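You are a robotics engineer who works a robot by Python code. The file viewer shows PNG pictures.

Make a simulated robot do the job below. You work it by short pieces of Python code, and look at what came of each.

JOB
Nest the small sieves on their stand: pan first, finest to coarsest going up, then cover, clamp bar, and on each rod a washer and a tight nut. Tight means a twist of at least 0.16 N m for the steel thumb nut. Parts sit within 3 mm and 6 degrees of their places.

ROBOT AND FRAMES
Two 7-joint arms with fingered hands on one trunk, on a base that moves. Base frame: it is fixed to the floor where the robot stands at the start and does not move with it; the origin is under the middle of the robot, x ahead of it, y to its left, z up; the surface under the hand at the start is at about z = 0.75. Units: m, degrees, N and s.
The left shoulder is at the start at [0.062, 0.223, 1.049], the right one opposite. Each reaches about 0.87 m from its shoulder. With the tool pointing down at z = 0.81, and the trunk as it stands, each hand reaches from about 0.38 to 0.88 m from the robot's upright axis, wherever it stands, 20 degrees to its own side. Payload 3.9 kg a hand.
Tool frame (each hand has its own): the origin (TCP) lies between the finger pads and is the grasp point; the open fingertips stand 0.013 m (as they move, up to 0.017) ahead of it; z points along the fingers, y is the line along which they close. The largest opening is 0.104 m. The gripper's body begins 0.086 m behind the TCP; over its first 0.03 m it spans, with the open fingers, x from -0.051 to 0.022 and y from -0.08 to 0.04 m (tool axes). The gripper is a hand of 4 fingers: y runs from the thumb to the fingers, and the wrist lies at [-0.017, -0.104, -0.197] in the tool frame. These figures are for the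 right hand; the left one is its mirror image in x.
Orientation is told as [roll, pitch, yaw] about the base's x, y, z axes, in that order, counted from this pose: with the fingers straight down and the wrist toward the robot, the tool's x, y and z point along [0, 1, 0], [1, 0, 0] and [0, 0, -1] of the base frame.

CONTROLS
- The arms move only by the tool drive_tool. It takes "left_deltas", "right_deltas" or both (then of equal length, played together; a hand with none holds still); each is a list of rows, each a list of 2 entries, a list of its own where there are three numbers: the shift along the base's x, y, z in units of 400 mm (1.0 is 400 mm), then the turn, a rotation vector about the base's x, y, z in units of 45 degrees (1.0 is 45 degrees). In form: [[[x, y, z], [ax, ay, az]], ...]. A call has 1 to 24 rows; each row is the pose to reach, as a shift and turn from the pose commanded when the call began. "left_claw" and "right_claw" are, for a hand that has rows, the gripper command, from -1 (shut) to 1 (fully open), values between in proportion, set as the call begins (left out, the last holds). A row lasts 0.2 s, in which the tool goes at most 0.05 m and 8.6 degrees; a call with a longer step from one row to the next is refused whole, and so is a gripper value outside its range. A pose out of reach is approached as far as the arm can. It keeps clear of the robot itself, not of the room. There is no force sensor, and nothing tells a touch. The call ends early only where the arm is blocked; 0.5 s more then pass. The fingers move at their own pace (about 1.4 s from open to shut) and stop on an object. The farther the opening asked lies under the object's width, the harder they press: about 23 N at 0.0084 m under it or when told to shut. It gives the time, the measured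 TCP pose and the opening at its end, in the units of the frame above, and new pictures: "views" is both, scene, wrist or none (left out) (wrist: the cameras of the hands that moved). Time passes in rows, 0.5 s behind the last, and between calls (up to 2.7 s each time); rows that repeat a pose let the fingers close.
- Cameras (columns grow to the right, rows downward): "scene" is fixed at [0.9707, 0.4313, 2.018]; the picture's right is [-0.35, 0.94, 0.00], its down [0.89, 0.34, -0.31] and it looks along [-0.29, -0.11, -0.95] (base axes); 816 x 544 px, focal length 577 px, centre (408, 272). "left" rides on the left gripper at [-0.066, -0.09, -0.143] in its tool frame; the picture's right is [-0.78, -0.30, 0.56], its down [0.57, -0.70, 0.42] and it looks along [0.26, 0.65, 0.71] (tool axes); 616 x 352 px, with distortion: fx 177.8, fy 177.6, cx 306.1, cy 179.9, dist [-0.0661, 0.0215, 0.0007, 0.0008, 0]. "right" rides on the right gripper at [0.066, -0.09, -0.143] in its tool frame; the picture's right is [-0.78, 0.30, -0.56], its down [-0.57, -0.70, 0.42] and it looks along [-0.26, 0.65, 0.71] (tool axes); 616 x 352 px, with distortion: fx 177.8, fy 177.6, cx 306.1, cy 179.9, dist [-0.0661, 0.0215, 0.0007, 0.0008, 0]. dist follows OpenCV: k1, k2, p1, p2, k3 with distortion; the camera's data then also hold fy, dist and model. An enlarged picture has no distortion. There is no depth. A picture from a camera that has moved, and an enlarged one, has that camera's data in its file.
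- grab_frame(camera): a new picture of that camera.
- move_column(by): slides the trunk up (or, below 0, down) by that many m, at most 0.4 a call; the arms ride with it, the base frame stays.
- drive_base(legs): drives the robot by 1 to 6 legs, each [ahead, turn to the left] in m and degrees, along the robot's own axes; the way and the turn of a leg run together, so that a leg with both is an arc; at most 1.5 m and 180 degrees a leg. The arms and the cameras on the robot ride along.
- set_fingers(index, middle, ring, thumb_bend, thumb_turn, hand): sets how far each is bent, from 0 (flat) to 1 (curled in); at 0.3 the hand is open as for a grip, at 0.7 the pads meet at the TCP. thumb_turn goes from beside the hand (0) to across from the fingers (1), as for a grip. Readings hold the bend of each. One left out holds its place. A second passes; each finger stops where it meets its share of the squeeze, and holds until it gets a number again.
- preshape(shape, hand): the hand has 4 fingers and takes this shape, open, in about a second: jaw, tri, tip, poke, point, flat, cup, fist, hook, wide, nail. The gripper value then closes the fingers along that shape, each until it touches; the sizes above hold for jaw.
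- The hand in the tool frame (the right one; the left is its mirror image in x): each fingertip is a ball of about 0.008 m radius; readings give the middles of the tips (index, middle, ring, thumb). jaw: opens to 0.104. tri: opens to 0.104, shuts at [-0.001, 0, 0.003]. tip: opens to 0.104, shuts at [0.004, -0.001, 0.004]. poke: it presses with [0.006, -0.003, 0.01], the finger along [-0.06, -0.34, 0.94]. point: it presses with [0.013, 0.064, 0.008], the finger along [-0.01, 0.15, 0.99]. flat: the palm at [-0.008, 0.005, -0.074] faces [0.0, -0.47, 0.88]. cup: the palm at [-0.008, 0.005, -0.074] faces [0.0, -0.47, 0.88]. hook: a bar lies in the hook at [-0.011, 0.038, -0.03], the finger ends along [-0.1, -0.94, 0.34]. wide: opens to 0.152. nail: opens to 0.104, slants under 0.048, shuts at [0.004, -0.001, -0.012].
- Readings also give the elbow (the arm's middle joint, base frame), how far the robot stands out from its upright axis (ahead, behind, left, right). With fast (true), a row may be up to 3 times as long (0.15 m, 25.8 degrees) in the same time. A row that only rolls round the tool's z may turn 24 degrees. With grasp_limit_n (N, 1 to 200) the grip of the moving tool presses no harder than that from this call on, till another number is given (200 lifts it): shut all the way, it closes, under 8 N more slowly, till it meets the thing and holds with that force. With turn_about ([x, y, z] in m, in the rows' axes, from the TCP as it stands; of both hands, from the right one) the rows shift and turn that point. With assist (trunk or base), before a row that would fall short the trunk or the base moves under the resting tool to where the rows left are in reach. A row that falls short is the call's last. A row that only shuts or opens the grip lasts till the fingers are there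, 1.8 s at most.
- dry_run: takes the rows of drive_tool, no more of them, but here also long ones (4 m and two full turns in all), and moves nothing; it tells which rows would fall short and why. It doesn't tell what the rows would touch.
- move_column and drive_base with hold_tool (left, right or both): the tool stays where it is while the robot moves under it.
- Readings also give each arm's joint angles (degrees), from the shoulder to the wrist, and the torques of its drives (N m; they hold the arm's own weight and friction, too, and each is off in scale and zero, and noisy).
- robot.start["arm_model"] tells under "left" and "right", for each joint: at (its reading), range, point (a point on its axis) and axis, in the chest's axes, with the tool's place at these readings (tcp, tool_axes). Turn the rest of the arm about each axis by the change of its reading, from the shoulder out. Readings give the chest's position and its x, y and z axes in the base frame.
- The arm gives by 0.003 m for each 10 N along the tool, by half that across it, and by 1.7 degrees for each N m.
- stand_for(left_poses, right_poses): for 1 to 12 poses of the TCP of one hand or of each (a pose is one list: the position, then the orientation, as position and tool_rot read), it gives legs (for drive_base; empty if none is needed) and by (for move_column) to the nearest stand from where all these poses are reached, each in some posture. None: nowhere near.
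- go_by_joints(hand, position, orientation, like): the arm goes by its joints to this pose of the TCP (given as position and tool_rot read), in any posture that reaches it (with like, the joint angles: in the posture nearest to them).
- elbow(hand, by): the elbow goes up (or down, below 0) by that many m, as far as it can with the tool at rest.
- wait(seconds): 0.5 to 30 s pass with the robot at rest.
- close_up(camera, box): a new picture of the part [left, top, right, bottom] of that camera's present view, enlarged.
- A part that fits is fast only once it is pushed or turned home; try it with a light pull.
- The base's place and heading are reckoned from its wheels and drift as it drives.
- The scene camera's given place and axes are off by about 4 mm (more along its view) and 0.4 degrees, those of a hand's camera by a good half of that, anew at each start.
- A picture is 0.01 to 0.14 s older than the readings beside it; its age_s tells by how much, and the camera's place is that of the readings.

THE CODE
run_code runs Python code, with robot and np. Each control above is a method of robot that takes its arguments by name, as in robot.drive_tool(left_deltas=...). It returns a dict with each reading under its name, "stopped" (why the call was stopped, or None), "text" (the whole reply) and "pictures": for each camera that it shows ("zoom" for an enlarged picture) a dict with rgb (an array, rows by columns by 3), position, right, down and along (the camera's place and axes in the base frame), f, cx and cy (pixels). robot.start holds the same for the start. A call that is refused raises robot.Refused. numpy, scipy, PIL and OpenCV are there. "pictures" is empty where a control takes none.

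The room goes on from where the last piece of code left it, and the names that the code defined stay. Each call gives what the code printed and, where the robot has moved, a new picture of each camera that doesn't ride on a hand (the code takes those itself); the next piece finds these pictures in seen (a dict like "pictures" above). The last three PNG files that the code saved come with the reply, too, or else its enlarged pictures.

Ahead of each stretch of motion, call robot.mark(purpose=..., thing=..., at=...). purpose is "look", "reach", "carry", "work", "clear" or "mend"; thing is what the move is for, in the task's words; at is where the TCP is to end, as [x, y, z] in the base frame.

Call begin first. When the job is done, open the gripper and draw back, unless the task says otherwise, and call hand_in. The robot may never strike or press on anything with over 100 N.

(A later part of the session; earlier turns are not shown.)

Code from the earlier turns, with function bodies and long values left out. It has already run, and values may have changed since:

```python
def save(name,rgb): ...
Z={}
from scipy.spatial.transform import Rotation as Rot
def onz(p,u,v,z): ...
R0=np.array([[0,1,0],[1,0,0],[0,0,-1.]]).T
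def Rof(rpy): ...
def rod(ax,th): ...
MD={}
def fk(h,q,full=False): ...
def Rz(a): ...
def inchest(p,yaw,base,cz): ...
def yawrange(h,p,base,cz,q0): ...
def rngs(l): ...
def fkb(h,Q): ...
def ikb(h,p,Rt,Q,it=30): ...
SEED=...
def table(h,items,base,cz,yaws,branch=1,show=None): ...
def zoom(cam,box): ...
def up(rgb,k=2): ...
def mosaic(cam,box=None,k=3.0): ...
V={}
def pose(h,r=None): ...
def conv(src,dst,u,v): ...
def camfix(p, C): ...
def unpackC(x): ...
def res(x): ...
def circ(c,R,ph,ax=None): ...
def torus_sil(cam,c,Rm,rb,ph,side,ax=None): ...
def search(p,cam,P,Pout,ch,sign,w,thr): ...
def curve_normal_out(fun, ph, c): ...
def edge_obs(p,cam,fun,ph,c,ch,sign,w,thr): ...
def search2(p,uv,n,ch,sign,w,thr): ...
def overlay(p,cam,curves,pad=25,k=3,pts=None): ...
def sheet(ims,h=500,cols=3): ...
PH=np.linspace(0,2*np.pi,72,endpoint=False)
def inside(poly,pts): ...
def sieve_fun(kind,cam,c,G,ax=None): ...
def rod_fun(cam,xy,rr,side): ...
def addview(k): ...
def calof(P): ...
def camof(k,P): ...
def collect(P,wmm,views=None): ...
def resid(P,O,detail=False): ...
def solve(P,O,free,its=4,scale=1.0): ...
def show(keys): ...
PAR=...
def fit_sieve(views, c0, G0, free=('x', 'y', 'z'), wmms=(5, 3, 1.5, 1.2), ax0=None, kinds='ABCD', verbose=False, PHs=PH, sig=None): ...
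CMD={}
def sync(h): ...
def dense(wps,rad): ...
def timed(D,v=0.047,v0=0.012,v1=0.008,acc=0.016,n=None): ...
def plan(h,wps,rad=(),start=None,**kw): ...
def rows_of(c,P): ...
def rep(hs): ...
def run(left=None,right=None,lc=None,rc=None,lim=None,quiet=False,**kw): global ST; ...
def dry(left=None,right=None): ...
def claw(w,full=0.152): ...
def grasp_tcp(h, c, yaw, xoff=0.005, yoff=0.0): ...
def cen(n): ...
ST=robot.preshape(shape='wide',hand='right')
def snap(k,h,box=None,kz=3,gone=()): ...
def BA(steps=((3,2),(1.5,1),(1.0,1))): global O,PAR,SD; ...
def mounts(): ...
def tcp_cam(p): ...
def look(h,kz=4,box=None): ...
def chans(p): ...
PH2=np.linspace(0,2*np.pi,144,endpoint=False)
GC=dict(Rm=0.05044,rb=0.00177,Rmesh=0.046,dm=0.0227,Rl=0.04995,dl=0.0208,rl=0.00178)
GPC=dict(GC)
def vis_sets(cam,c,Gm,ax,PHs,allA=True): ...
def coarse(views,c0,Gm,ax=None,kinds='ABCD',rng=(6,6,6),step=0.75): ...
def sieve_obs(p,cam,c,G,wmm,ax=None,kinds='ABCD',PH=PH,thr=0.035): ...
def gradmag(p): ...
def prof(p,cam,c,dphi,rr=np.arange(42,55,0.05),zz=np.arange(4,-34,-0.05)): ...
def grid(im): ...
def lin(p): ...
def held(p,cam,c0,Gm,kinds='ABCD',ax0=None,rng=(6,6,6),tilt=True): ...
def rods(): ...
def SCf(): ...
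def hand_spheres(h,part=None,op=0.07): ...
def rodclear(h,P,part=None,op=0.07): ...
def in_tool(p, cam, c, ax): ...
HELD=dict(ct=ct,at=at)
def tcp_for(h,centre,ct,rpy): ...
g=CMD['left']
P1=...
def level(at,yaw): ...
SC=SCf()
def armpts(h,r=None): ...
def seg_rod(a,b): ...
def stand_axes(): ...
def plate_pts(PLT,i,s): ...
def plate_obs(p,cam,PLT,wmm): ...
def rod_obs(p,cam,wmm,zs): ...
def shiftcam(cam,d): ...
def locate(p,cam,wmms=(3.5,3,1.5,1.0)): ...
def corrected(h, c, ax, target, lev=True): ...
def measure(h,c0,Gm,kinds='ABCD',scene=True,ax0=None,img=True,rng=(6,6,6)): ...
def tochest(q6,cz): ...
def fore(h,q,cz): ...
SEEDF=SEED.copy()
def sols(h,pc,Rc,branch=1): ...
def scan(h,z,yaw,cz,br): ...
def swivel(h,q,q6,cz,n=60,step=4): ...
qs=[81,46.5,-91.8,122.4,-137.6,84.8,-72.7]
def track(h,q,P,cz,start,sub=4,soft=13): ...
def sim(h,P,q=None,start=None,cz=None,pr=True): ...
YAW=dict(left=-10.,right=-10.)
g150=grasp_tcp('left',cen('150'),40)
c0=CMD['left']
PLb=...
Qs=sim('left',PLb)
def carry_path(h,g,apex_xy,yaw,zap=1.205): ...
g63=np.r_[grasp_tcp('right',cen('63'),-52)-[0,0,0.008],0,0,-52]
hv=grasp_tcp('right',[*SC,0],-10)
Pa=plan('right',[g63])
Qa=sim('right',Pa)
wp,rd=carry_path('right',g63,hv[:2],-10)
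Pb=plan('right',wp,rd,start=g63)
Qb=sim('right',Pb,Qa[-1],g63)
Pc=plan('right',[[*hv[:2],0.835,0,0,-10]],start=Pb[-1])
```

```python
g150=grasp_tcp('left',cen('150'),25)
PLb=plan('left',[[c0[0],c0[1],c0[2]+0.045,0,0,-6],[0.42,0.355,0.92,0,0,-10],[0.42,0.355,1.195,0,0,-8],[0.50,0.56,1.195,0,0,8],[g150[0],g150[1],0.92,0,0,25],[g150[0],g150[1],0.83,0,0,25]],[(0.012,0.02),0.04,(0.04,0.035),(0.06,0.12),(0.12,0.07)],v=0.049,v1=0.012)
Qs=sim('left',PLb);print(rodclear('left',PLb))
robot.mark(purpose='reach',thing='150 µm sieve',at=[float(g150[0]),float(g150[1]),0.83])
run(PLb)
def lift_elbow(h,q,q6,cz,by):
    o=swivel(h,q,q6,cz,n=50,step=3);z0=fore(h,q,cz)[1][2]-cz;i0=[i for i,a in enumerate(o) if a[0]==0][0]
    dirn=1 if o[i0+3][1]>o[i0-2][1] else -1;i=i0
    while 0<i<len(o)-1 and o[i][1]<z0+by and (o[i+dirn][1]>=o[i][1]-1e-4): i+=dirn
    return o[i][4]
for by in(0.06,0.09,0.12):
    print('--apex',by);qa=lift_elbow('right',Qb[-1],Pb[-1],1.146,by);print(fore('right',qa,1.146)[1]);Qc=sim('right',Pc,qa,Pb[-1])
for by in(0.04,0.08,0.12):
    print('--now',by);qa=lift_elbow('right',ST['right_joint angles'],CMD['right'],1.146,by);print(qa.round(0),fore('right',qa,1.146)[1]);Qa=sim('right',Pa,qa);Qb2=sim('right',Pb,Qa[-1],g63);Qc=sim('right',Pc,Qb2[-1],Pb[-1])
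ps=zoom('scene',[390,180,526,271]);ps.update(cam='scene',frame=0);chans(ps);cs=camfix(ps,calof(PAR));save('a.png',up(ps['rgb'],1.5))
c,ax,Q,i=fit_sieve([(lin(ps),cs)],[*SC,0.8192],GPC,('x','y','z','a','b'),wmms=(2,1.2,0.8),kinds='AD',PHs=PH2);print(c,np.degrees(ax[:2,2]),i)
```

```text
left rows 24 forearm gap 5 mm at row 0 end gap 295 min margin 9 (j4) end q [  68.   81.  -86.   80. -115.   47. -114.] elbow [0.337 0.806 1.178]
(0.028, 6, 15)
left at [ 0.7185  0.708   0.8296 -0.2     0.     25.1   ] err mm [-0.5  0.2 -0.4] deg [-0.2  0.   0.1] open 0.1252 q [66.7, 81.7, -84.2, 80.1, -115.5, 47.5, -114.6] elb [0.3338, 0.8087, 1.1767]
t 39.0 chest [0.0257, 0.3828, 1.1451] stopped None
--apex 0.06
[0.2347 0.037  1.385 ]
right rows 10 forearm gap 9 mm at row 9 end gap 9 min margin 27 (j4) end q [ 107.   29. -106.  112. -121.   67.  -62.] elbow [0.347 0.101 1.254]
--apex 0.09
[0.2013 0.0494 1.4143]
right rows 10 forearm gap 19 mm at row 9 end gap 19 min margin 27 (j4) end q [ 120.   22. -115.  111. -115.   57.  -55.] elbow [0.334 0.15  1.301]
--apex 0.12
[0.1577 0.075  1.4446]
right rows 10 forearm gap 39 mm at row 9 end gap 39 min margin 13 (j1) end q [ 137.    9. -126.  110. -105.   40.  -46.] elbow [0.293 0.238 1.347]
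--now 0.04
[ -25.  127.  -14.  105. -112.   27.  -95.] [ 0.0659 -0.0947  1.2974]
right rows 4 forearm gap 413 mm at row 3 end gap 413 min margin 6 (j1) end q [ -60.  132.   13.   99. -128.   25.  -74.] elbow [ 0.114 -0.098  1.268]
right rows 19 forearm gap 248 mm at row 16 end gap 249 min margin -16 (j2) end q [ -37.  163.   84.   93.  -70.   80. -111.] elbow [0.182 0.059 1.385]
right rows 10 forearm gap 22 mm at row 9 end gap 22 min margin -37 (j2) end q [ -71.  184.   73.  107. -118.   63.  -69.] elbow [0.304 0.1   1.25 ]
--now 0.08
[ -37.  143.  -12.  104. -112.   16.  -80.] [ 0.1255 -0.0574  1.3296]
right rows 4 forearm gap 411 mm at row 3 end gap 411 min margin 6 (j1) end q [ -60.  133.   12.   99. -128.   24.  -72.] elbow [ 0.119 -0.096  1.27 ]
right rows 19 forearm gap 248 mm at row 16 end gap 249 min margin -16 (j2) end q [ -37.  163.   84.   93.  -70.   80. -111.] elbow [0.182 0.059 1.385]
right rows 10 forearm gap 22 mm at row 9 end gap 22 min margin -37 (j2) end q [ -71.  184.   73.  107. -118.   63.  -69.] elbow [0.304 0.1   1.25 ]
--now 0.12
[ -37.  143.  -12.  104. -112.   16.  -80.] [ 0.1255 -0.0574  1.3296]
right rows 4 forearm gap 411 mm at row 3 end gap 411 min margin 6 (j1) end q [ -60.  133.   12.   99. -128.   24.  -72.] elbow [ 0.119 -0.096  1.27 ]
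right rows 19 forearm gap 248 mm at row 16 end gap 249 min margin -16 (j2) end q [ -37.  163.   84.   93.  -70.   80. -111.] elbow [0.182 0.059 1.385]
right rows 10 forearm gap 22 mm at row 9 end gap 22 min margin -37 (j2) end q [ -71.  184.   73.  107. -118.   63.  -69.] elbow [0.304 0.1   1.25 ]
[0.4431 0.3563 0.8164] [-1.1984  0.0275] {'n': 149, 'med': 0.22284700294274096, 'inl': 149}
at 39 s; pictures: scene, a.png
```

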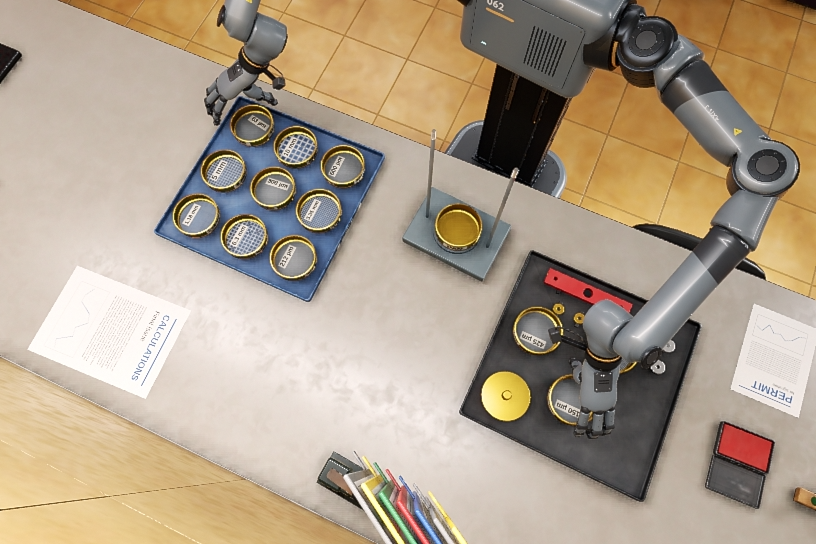

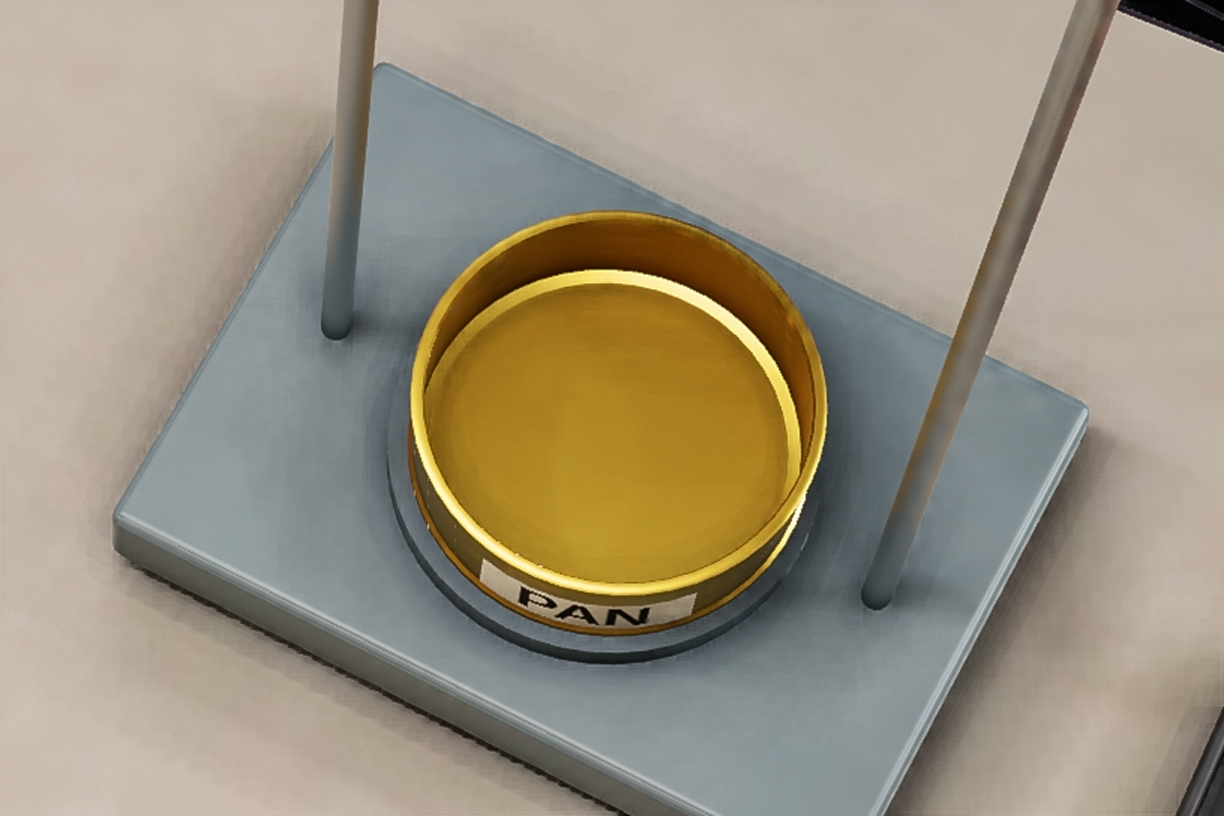

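```python
ORDER=['63','150','212','300','425','600','1.18','2','3.35','5','6.3','10']
HAND={n:('left' if n in('150','425','2') else 'right') for n in ORDER}
def grasp_gap(n,yaw,xoff=0.005,op=0.070):
    h=HAND[n];t=grasp_tcp(h,cen(n),yaw,xoff);R=Rof([0,0,yaw]);s=-1 if h=='left' else 1
    F=np.array([[0.0126*s,op,0],[-0.011*s,op,0],[-0.036*s,op,0],[0,-op,0],[0.0126*s,op+0.004,0],[-0.036*s,op+0.004,0],[0,-op-0.006,0]])@R.T+t
    rest=ORDER[ORDER.index(n)+1:]
    return min([float((np.linalg.norm(F[:,:2]-cen(m)[:2],axis=1)-0.0522-0.0095).min()) for m in rest]+[0.099])
ys=range(-100,-9,5)
print('     ',''.join('%4d'%y for y in ys))
for n in ORDER:
    if HAND[n]=='right': print('%5s'%n,''.join('%4d'%(1000*grasp_gap(n,y)) for y in ys))
ys=range(0,71,5);print('     ',''.join('%4d'%y for y in ys))
for n in ('150','425'): print('%5s'%n,''.join('%4d'%(1000*grasp_gap(n,y)) for y in ys))
GY={'63':-55,'212':-45,'300':-45,'600':-55,'1.18':-50,'3.35':-40,'5':-45,'6.3':-40,'10':-50}
def back_path(h,cur,g,zap=1.195):
    sgn=1 if h=='left' else -1;u,v=stand_axes();pre=np.r_[cur[:2],0]+sgn*v*0.19
    return [[cur[0],cur[1],zap,0,0,cur[5]],[pre[0]+0.02*(h=='left'),pre[1],zap,0,0,cur[5]+sgn*8],[g[0],g[1],0.92,0,0,g[5]],[g[0],g[1],0.83,0,0,g[5]]],[(0.04,0.03),(0.06,0.12),(0.12,0.07)]
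q=lift_elbow('right',Qb[-1],Pb[-1],1.146,0.10);cur=Pb[-1]
for n in ['63','212','300','600','1.18','3.35']:
    print('==',n);k=ORDER.index(n)+1
    if n!='63':
        g_=np.r_[grasp_tcp('right',cen(n),GY[n])-[0,0,0.008],0,0,GY[n]];wp,rd=back_path('right',cur,g_);P=plan('right',wp+[g_],rd,start=cur);q=sim('right',P,q,cur)[-1]
        wp,rd=carry_path('right',g_,hv[:2],-10);P=plan('right',wp,rd,start=g_);q=sim('right',P,q,g_)[-1];cur=P[-1]
    P=plan('right',[[*hv[:2],0.811+0.0235*k,0,0,-10]],start=cur);q=sim('right',P,q,cur)[-1];cur=P[-1]
```

```text
-100 -95 -90 -85 -80 -75 -70 -65 -60 -55 -50 -45 -40 -35 -30 -25 -20 -15 -10
   63   -9 -10 -10  -8  -5  -1   3   8  14  21  23  17  12   7   4   1   0   0   1
  212   -8  -5  -3  -7 -10 -13 -13 -12 -10  -6  -1   4  10  16  11   6   1  -3  -6
  300  -10 -11 -11  -9  -7  -9 -10 -10  -9  -6  -2   2   8   5   1   0  -4  -9 -12
  600   -8  -5  -3  -7 -10 -13 -13 -12 -10  -6  -1   4   4   0  -4  -7  -9  -9  -8
 1.18   -6  -8  -9  -9  -7  -4   0   5  10  16  22  29  24  18  11   6   1  -3  -6
 3.35   44  48  52  53  50  47  44  43  43  44  46  47  43  41  39  39  40  41  44
    5   64  70  76  71  65  60  55  51  48  45  44  43  44  45  47  50  54  59  64
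  6.3   99  99  99  99  99  99  99  99  99  99  99  99  99  99  99  99  99  99  99
   10   99  99  99  99  99  99  99  99  99  99  99  99  99  99  99  99  99  99  99
         0   5  10  15  20  25  30  35  40  45  50  55  60  65  70
  150   20  25  31  37  33  29  26  24  24  24  25  28  31  35  40
  425   99  93  86  80  73  67  60  54  48  42  37  33  29  26  25
== 63
right rows 10 forearm gap 29 mm at row 9 end gap 29 min margin 23 (j1) end q [ 125.   19. -119.  111. -112.   52.  -52.] elbow [0.324 0.176 1.318]
== 212
right rows 24 forearm gap 34 mm at row 0 end gap 210 min margin 21 (j1) end q [  95.   44. -126.   70. -105.   44.  -84.] elbow [0.321 0.006 1.205]
right rows 17 forearm gap 175 mm at row 6 end gap 253 min margin 20 (j1) end q [ 149.   54. -103.  102.  -67.   74. -107.] elbow [0.183 0.059 1.427]
right rows 9 forearm gap 41 mm at row 8 end gap 41 min margin 22 (j1) end q [ 131.   24. -118.  114. -104.   51.  -58.] elbow [0.301 0.163 1.354]
== 300
right rows 24 forearm gap 42 mm at row 0 end gap 285 min margin 13 (j3) end q [  98.   74. -132.   98. -127.   40.  -76.] elbow [ 0.211 -0.091  1.241]
right rows 17 forearm gap 233 mm at row 7 end gap 253 min margin 13 (j3) end q [ 150.   54. -103.  102.  -67.   74. -107.] elbow [0.181 0.06  1.428]
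right rows 9 forearm gap 42 mm at row 8 end gap 42 min margin 21 (j1) end q [ 134.   27. -117.  115. -101.   50.  -62.] elbow [0.289 0.154 1.369]
== 600
right rows 21 forearm gap 44 mm at row 0 end gap 127 min margin 7 (j4) end q [ 102.   66. -132.  126. -134.   67.  -40.] elbow [ 0.244 -0.066  1.251]
right rows 16 forearm gap 130 mm at row 0 end gap 253 min margin 7 (j4) end q [ 153.   53. -107.  102.  -65.   72. -109.] elbow [0.172 0.066 1.435]
right rows 8 forearm gap 52 mm at row 7 end gap 52 min margin 18 (j1) end q [ 142.   31. -118.  116.  -91.   48.  -70.] elbow [0.257 0.146 1.4  ]
== 1.18
right rows 25 forearm gap 62 mm at row 0 end gap 384 min margin 13 (j3) end q [  80.   56. -127.   41.  -71.   29. -132.] elbow [ 0.271 -0.06   1.151]
right rows 20 forearm gap 249 mm at row 17 end gap 253 min margin 13 (j3) end q [ 153.   53. -108.  102.  -64.   71. -109.] elbow [0.17  0.067 1.436]
right rows 7 forearm gap 65 mm at row 6 end gap 65 min margin 17 (j1) end q [ 144.   34. -118.  116.  -88.   49.  -75.] elbow [0.244 0.135 1.41 ]
== 3.35
right rows 20 forearm gap 79 mm at row 0 end gap 153 min margin 13 (j3) end q [ 103.   57. -132.  104. -127.   48.  -62.] elbow [ 0.276 -0.036  1.253]
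right rows 16 forearm gap 155 mm at row 0 end gap 253 min margin 13 (j3) end q [ 154.   53. -108.  103.  -64.   71. -109.] elbow [0.169 0.068 1.437]
right rows 6 forearm gap 98 mm at row 5 end gap 98 min margin 17 (j1) end q [ 147.   40. -116.  116.  -81.   52.  -83.] elbow [0.222 0.113 1.422]
at 39 s; pictures: none, as the robot has not moved
```

```python
show([k for k in PAR if k.startswith('pt_') and k[3:-1] in('blFL','bkFR','bkNL','knob','barc','barL','barR','w1','w2','rodLt')])
cams={k:camof(k,PAR) for k in V}
zr=PAR['pt_blFL2']
BT=np.array([onz(cams['S0'],*conv(Z['b'],V['S0'],u,v),zr) for u,v in((688,160),(505,518),(124,350))]);BT=np.vstack([BT,BT[0]+BT[2]-BT[1]]);print(BT)
def rim_gap(n,yaw,xoff=0.005):
    t=grasp_tcp('right',cen(n),yaw,xoff);F=np.array([[0.0126,0.07,0],[-0.011,0.07,0],[-0.036,0.07,0],[0,-0.07,0]])@Rof([0,0,yaw]).T+t
    return np.round(1000*inside(BT[:,:2]*1000,F[:,:2]*1000)/1000)
for n,y in(('63',-52),('212',-36),('600',-42),('1.18',-45),('3.35',-45),('5',-45),('6.3',-45),('10',-50)): print(n,rim_gap(n,y))
E=np.vstack([np.linspace(BT[i],BT[(i+1)%4],40) for i in range(4)]);E=E[(E-cams['R3']['position'])@cams['R3']['along']>0.08]
save('a.png',overlay(V['R3'],cams['R3'],[E],k=1))
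```

```text
pt_knob0=0.7573(1.6) pt_knob1=0.5787(1.7) pt_knob2=0.7817(5.3) pt_barc0=0.4768(1.6) pt_barc1=0.6803(1.7) pt_barc2=0.7712(4.0) pt_barR0=0.4704(2.0) pt_barR1=0.6024(1.7) pt_barR2=0.7712(5.8) pt_barL0=0.4837(1.6) pt_barL1=0.7577(1.8) pt_barL2=0.7718(4.1) pt_w10=0.5332(2.0) pt_w11=0.6303(1.8) pt_w12=0.7620(6.1) pt_w20=0.5374(2.1) pt_w21=0.6801(1.9) pt_w22=0.7624(6.2) pt_rodLt0=0.4553(1.0) pt_rodLt1=0.4332(0.9) pt_rodLt2=1.1493(1.8) pt_blFL0=0.7143(2.0) pt_blFL1=0.0959(2.6) pt_blFL2=0.7623(3.6) pt_bkFR0=0.8249(1.6) pt_bkFR1=0.4992(1.6) pt_bkFR2=0.7611(5.6) pt_bkNL0=0.4547(1.8) pt_bkNL1=0.9303(3.0) pt_bkNL2=0.7647(4.3)
[[ 0.3116  0.1188  0.7623]
 [ 0.7128  0.0989  0.7623]
 [ 0.6908 -0.3055  0.7623]
 [ 0.2896 -0.2856  0.7623]]
63 [36. 21.  4. 20.]
212 [ 3. 16. 30. 32.]
600 [103. 122. 109.  22.]
1.18 [  9.  22.   4. 121.]
3.35 [108. 125. 144.  23.]
5 [ 41.  23.   5. 125.]
6.3 [  8.  24.  41. 121.]
10 [134. 116.  98.  29.]
at 39 s; pictures: a.png
```

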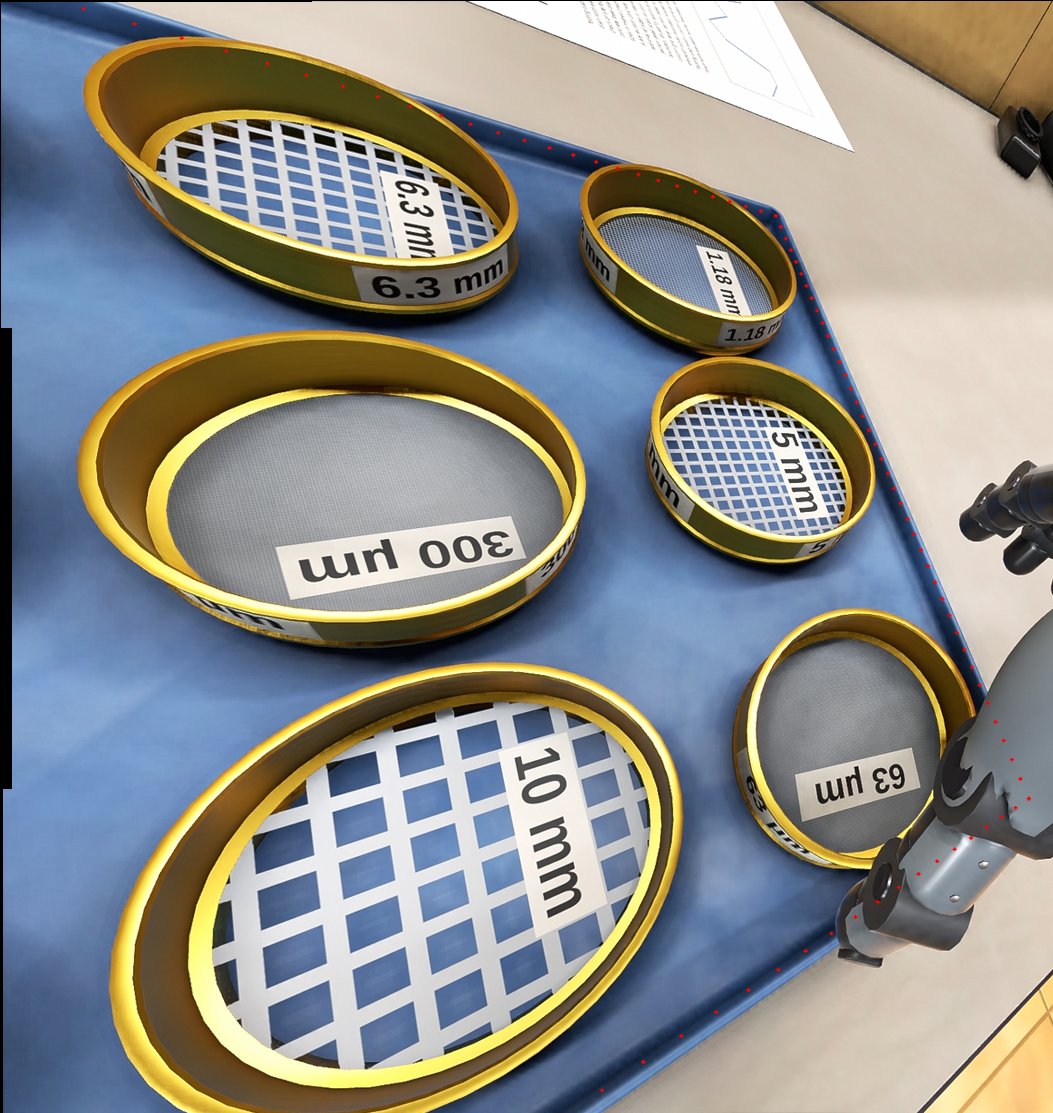

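```python
GY={'63':-52,'150':25,'212':-36,'300':-39,'425':20,'600':-42,'1.18':-45,'2':35,'3.35':-40,'5':-45,'6.3':-42,'10':-50}
GX={'300':0.007,'600':0.009}
NAME={n:n+(' mm' if n in('1.18','2','3.35','5','6.3','10') else ' µm')+' sieve' for n in ORDER}
def gpose(n): return np.r_[grasp_tcp(HAND[n],cen(n),GY[n],GX.get(n,0.005))-[0,0,0.009],0,0,GY[n]]
def pick(n,lim=20):
    h=HAND[n];p,cam=look(h,3);c,ax,info=held(p,cam,cen(n),GC,rng=(4,4,4),tilt=False)
    t,R=tcp_cam(p);print('seen-model mm',np.round(1000*(c-cen(n)),1),'tcp-cmd',np.round(1000*(t-CMD[h][:3]),1),info)
    g=gpose(n);corr=(c-cen(n))-(t-CMD[h][:3]);assert np.abs(corr).max()<0.006 and info['inl']>100
    g[:3]+=corr*[1,1,0.5]
    robot.mark(purpose='reach',thing=NAME[n],at=list(map(float,g[:3])))
    run(plan(h,[g],v=0.025),quiet=True)
    run(**{h:[CMD[h]],h[0]+'c':-1},lim=lim);print(ST[h+'_bend'],ST[h+'_fingertips'])
    p,cam=look(h,4);c,ax,info=held(p,cam,cen(n),GC);ct,at=in_tool(p,cam,c,ax);print('in tool',ct,np.round(np.degrees(at[:2]),2),info)
    HELD.update(ct=ct,at=at,n=n)
_run=run
def pick(n,lim=20):
    h=HAND[n];p,cam=look(h,3);c,ax,info=held(p,cam,cen(n),GC,rng=(4,4,4),tilt=False)
    t,R=tcp_cam(p);print('seen-model mm',np.round(1000*(c-cen(n)),1),'tcp-cmd',np.round(1000*(t-CMD[h][:3]),1),info)
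    g=gpose(n);corr=(c-cen(n))-(t-CMD[h][:3]);assert np.abs(corr).max()<0.006 and info['inl']>100
    g[:3]+=corr*[1,1,0.5]
    robot.mark(purpose='reach',thing=NAME[n],at=list(map(float,g[:3])))
    run(**{h:plan(h,[g],v=0.025)},quiet=True)
    run(**{h:[CMD[h]],h[0]+'c':-1},lim=lim);print(ST[h+'_bend'],ST[h+'_fingertips'])
    p,cam=look(h,4);c,ax,info=held(p,cam,cen(n),GC);ct,at=in_tool(p,cam,c,ax);print('in tool',ct,np.round(np.degrees(at[:2]),2),info)
    HELD.update(ct=ct,at=at,n=n)
def to_apex(n,zseat):
    h=HAND[n];ct=HELD['ct'];hv=tcp_for(h,[*SCf(),zseat],ct,[0,0,YAW[h]])
    wp,rd=carry_path(h,CMD[h],hv[:2],YAW[h],1.2);P=plan(h,wp,rd,v1=0.012);sim(h,P);rc=rodclear(h,P,(ct,0.0522,ct[2]+0.031),0.06);print(rc);assert rc[0]>0.015
    robot.mark(purpose='carry',thing=NAME[n],at=list(map(float,hv)))
    run(**{h:P});print(ST[h+'_bend'])
    p,cam=look(h,4);t,R=tcp_cam(p);c,ax,info=held(p,cam,t+R@ct,GC);ct,at=in_tool(p,cam,c,ax);print('in tool',ct,np.round(np.degrees(at[:2]),2),info)
    HELD.update(ct=ct,at=at);save('a.png',overlay(p,cam,[sieve_fun(kk,cam,c,GC,ax)(PH) for kk in 'ABCD'],k=1.5))
pick('63')
assert 0.09<ST['right_opening']<0.112
to_apex('63',0.8425)
```

```text
seen-model mm [-0.4 -0.4 -1.4] tcp-cmd [-3.5 -0.5  0.8] {'n': 217, 'med': 0.183909513157062, 'inl': 217}
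right at [  0.3626  -0.211    0.7733  -0.1     -0.4    -51.8   ] err mm [-0.8 -2.7  1.2] deg [-0.1 -0.4  0.2] open 0.1125 q [29.4, 105.8, -64.6, 104.2, -130.2, 36.4, -95.1] elb [0.0419, -0.1332, 1.2129]
t 41.5 chest [0.0255, 0.3831, 1.1451] stopped None
[0.29, 0.35, 0.29, 0.0, 0.97] [[0.012, 0.0598, 0.0028], [-0.011, 0.0536, 0.0044], [-0.0343, 0.0605, 0.0003], [0.0003, -0.0705, -0.0039]]
in tool [-0.0043 -0.0074 -0.01  ] [-0.37 -0.04] {'n': 165, 'med': 0.603315312471359, 'inl': 130}
Traceback (most recent call last):
  File "code46", line 35, in <module>
    assert 0.09<ST['right_opening']<0.112
           ^^^^^^^^^^^^^^^^^^^^^^^^^^^^^^
AssertionError
at 42 s; pictures: scene, 343_zoom.png, 344_zoom.png, 345_zoom.png
```

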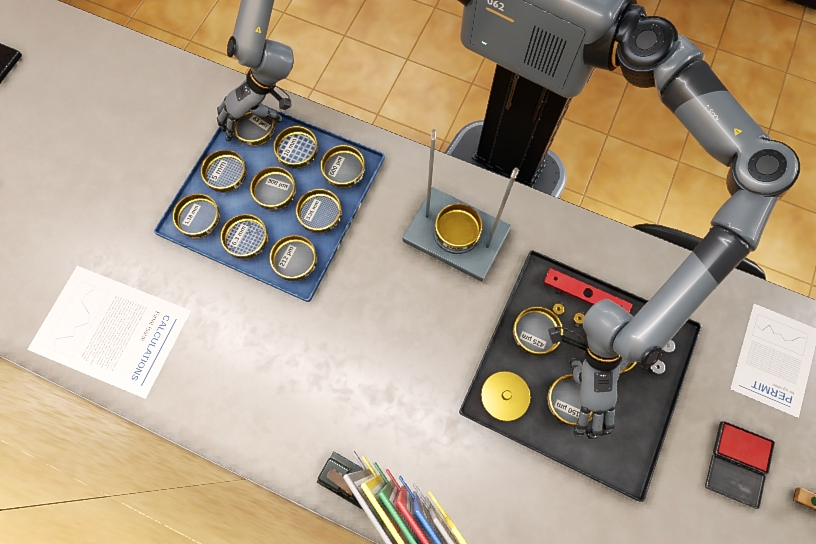

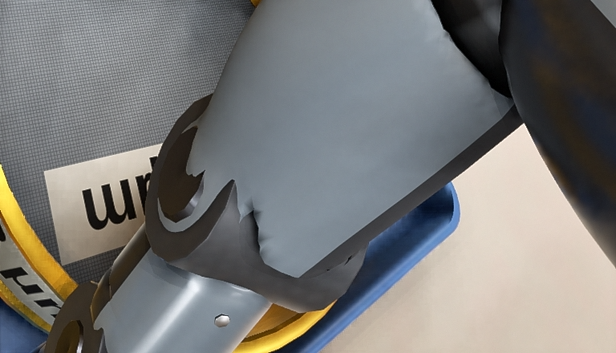

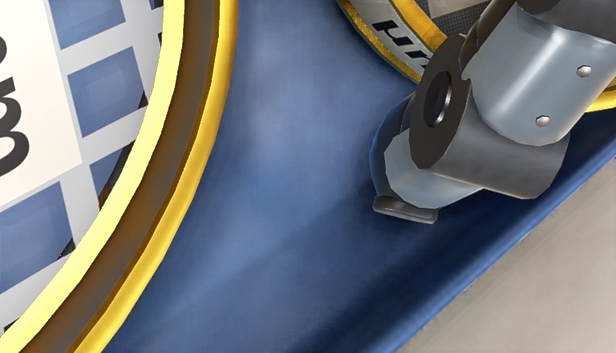

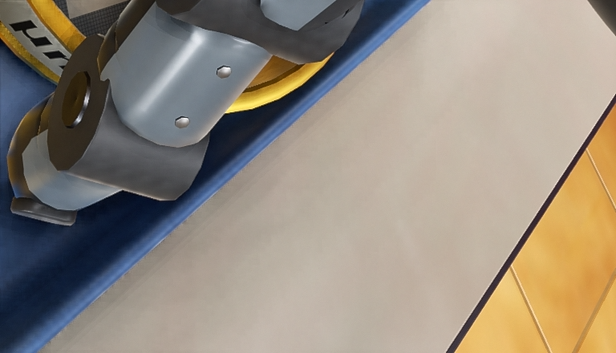

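```python
p,cam=look('right',5);c,ax,info=held(p,cam,cen('63'),GC,rng=(10,10,5));ct,at=in_tool(p,cam,c,ax);print(c-cen('63'),ct,np.degrees(at[:2]),info,tcp_cam(p)[0]-CMD['right'][:3],ST['right_joint torques'])
t,R=tcp_cam(p);tips=t+np.array(ST['right_fingertips'])@R.T
save('a.png',overlay(p,cam,[sieve_fun(kk,cam,c,GC,ax)(PH) for kk in 'AC']+[tips]+[circ(tp,0.008,PH[::3])[0] for tp in tips[[0,3]]],pad=100,k=1.3))
save('b.png',up(zoom('scene',[205,85,300,150])['rgb'],1.5))
```

```text
[-0.0029  0.0042 -0.0002] [-0.0046 -0.0072 -0.0092] [0.178  0.3443] {'n': 165, 'med': 0.5103176920367897, 'inl': 145} [-0.0018 -0.0018  0.0007] [7.44, 13.4, 5.49, -1.61, 0.32, -0.11, 0.26]
at 42 s; pictures: a.png, b.png
```

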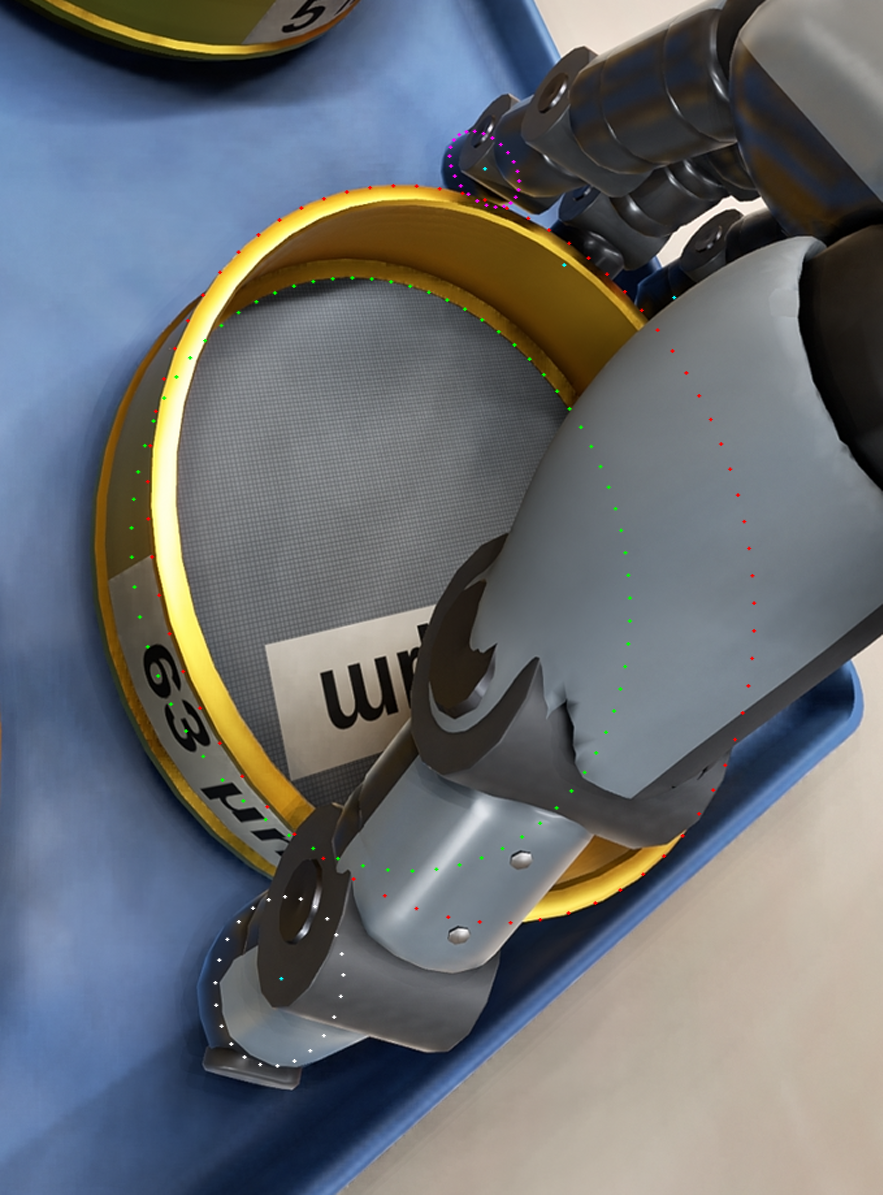

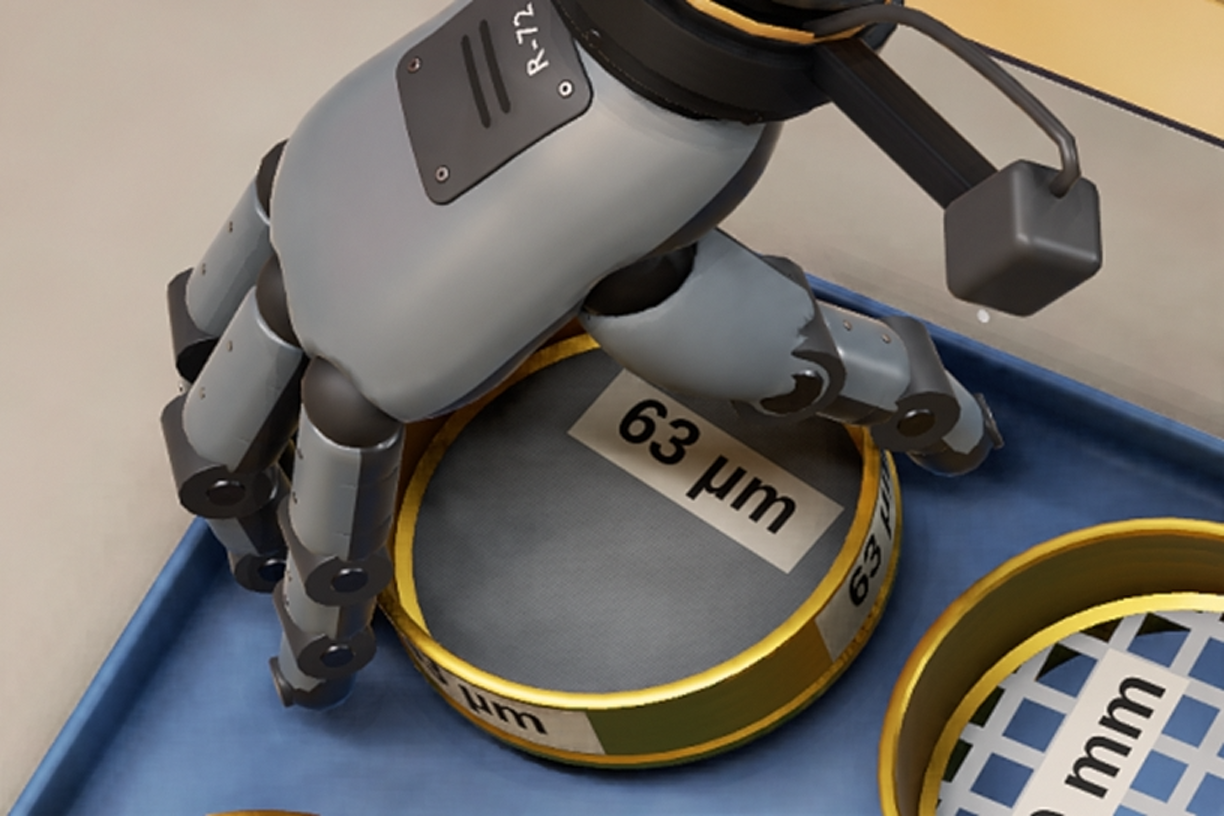

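```python
g=CMD['right'].copy();g[:3]+=Rof(g[3:])@np.array([0.0,-0.0102,0])
robot.mark(purpose='mend',thing=NAME['63'],at=list(map(float,g[:3])))
c0=CMD['right'].copy()
run(right=[c0,c0+(g-c0)*0.3,c0+(g-c0)*0.75,g],rc=claw(0.128));print(ST['right_fingertips'])
run(right=[g],rc=-1,lim=200);print(ST['right_bend'],ST['right_fingertips'])
p,cam=look('right',4);c,ax,info=held(p,cam,c,GC,rng=(8,8,5));ct,at=in_tool(p,cam,c,ax);print(c-cen('63'),ct,np.degrees(at[:2]),info,ST['right_joint torques'])
save('a.png',overlay(p,cam,[sieve_fun(kk,cam,c,GC,ax)(PH) for kk in 'AC'],pad=100,k=1.3))
save('b.png',up(zoom('scene',[205,85,300,150])['rgb'],1.5))
```

```text
right at [  0.3554  -0.1987   0.7722   0.2      0.2    -51.8   ] err mm [-1.7  1.6  0.1] deg [0.2 0.2 0.2] open 0.1266 q [28.8, 106.7, -64.7, 106.7, -131.6, 36.9, -92.6] elb [0.0394, -0.1299, 1.2141]
t 43.5 chest [0.0256, 0.3829, 1.1451] stopped None
[[0.0143, 0.0701, -0.0047], [-0.0107, 0.0727, -0.0025], [-0.0365, 0.0713, -0.0065], [0.0003, -0.0705, -0.0039]]
right at [  0.3552  -0.2005   0.7739   0.3      0.1    -51.8   ] err mm [-1.9 -0.2  1.8] deg [0.3 0.1 0.2] open 0.0995 q [28.9, 106.9, -64.6, 106.6, -131.2, 36.8, -93.0] elb [0.0387, -0.1311, 1.2156]
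t 45.4 chest [0.025, 0.3838, 1.145] stopped None
[0.28, 0.31, 0.35, 0.16, 0.98] [[0.0135, 0.0609, 0.0022], [-0.0109, 0.0581, 0.0036], [-0.0342, 0.0531, 0.0003], [-0.0009, -0.0622, 0.0005]]
[-0.0045  0.0055  0.0013] [-0.0068  0.0016 -0.0089] [ 0.44   -0.0011] {'n': 165, 'med': 0.44183324812676456, 'inl': 149} [6.81, 13.15, 4.73, -2.05, 0.2, -0.16, -0.03]
at 45 s; pictures: scene, a.png, b.png
```

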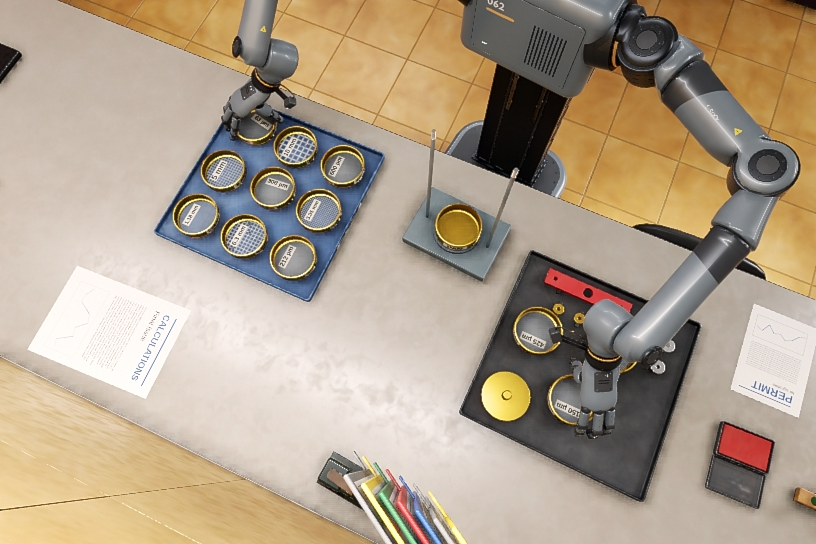

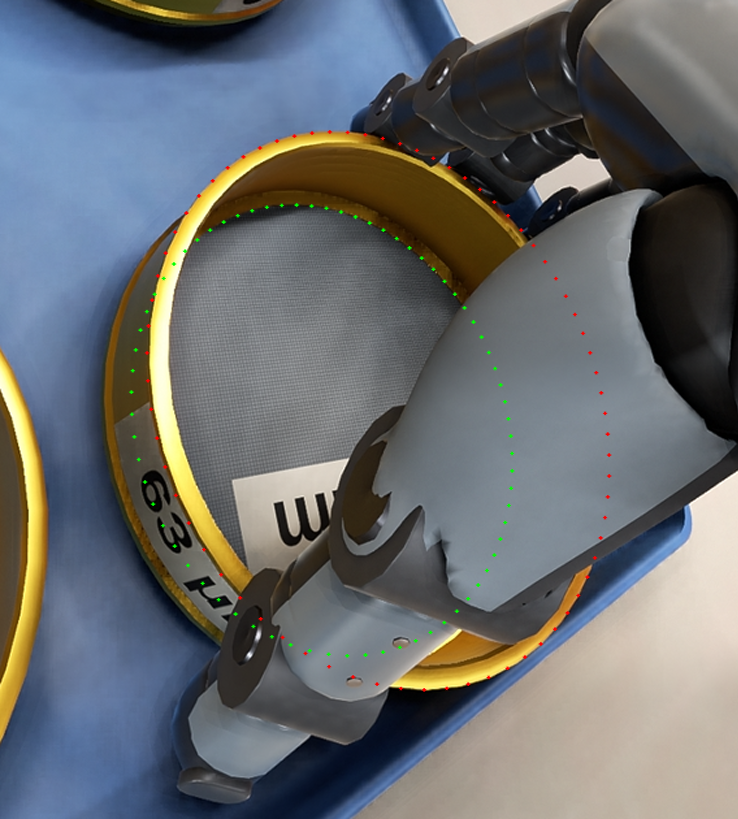

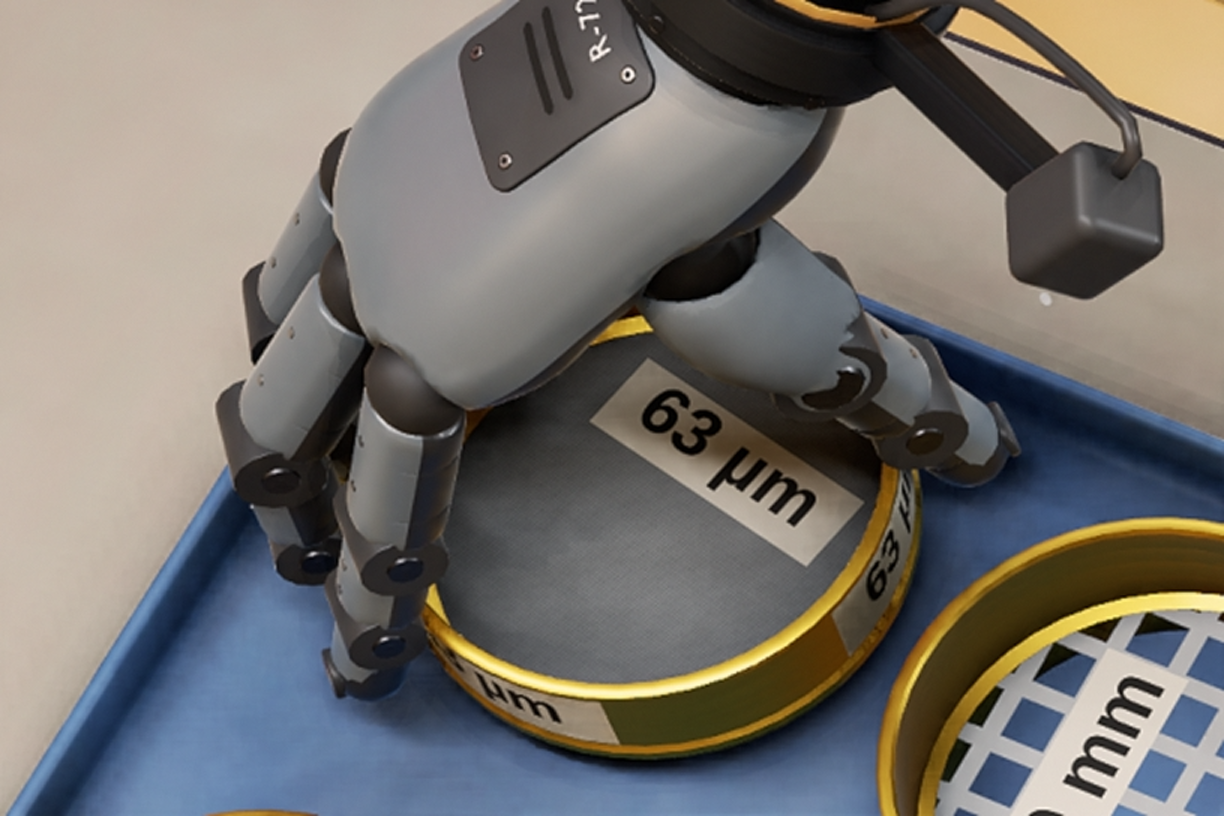

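```python
HELD.update(ct=ct,at=at,n='63')
to_apex('63',0.8425)
```

```text
right rows 19 forearm gap 220 mm at row 18 end gap 220 min margin 9 (j6) end q [ 113.   47.  -60.  102.  -94.  102. -102.] elbow [0.291 0.034 1.321]
(0.0205, 15, 92)
right at [ 0.4451  0.362   1.2008  0.3     0.2    -9.9   ] err mm [ 0.7 -0.9  0.8] deg [0.3 0.2 0.1] open 0.0949 q [112.0, 46.6, -58.4, 101.4, -94.3, 102.3, -102.1] elb [0.2929, 0.0341, 1.3189]
t 49.8 chest [0.025, 0.3831, 1.1462] stopped None
[0.33, 0.31, 0.35, 0.36, 0.98]
in tool [-0.0054  0.0007 -0.0153] [ 1.04 -2.07] {'n': 69, 'med': 1.1766479427171441, 'inl': 35}
at 50 s; pictures: scene, a.png
```

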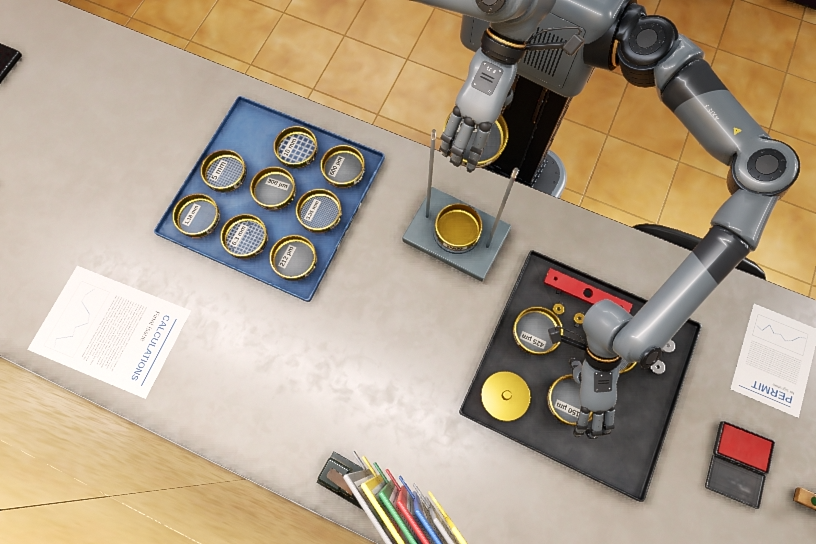

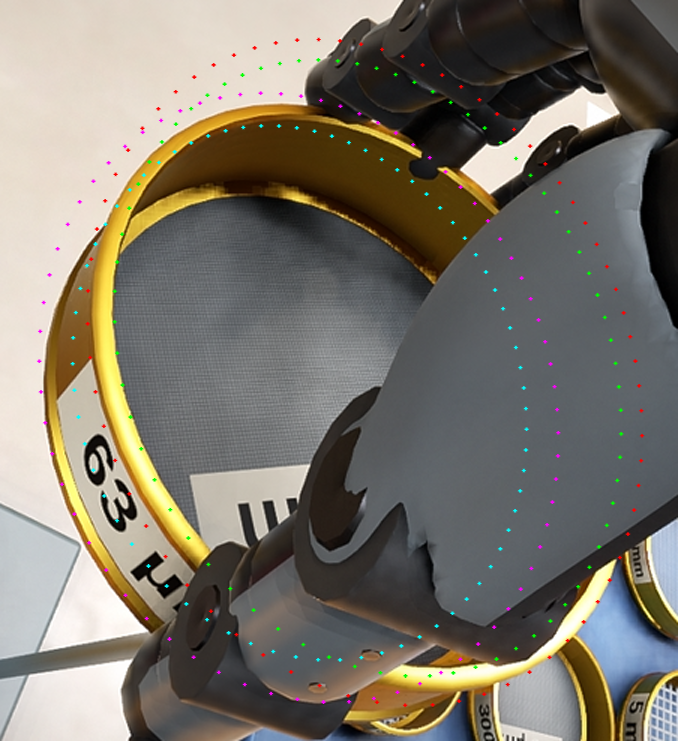

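```python
print(ST['right_fingertips'],ST['right_bend'])
p,cam=look('right',5);t,R=tcp_cam(p);best=None
for ay in (0,4,8,12):
  for axx in (-4,0,4):
    ax0=R@Rot.from_rotvec(np.radians([-ay,axx,0])).as_matrix()@R0.T
    c,ax,info=held(p,cam,t+R@np.array([-0.006,0,-0.003]),GC,ax0=ax0,rng=(5,5,5))
    if best is None or info['inl']>best[2]['inl']: best=(c,ax,info)
c,ax,info=best;ct,at=in_tool(p,cam,c,ax);print(ct,np.degrees(at[:2]),info)
tips=t+np.array(ST['right_fingertips'])@R.T
save('a.png',overlay(p,cam,[sieve_fun(kk,cam,c,GC,ax)(PH) for kk in 'AC']+[tips],pad=80,k=1.3))
save('b.png',up(zoom('scene',[425,95,535,180])['rgb'],1.5))
```

```text
[[0.0126, 0.0553, 0.004], [-0.0109, 0.0581, 0.0036], [-0.0342, 0.0531, 0.0003], [-0.0003, -0.0544, 0.003]] [0.33, 0.31, 0.35, 0.36, 0.98]
[-0.007  -0.0026  0.0004] [ 9.4981 -0.3555] {'n': 81, 'med': 0.4113891847506601, 'inl': 66}
at 50 s; pictures: a.png, b.png
```

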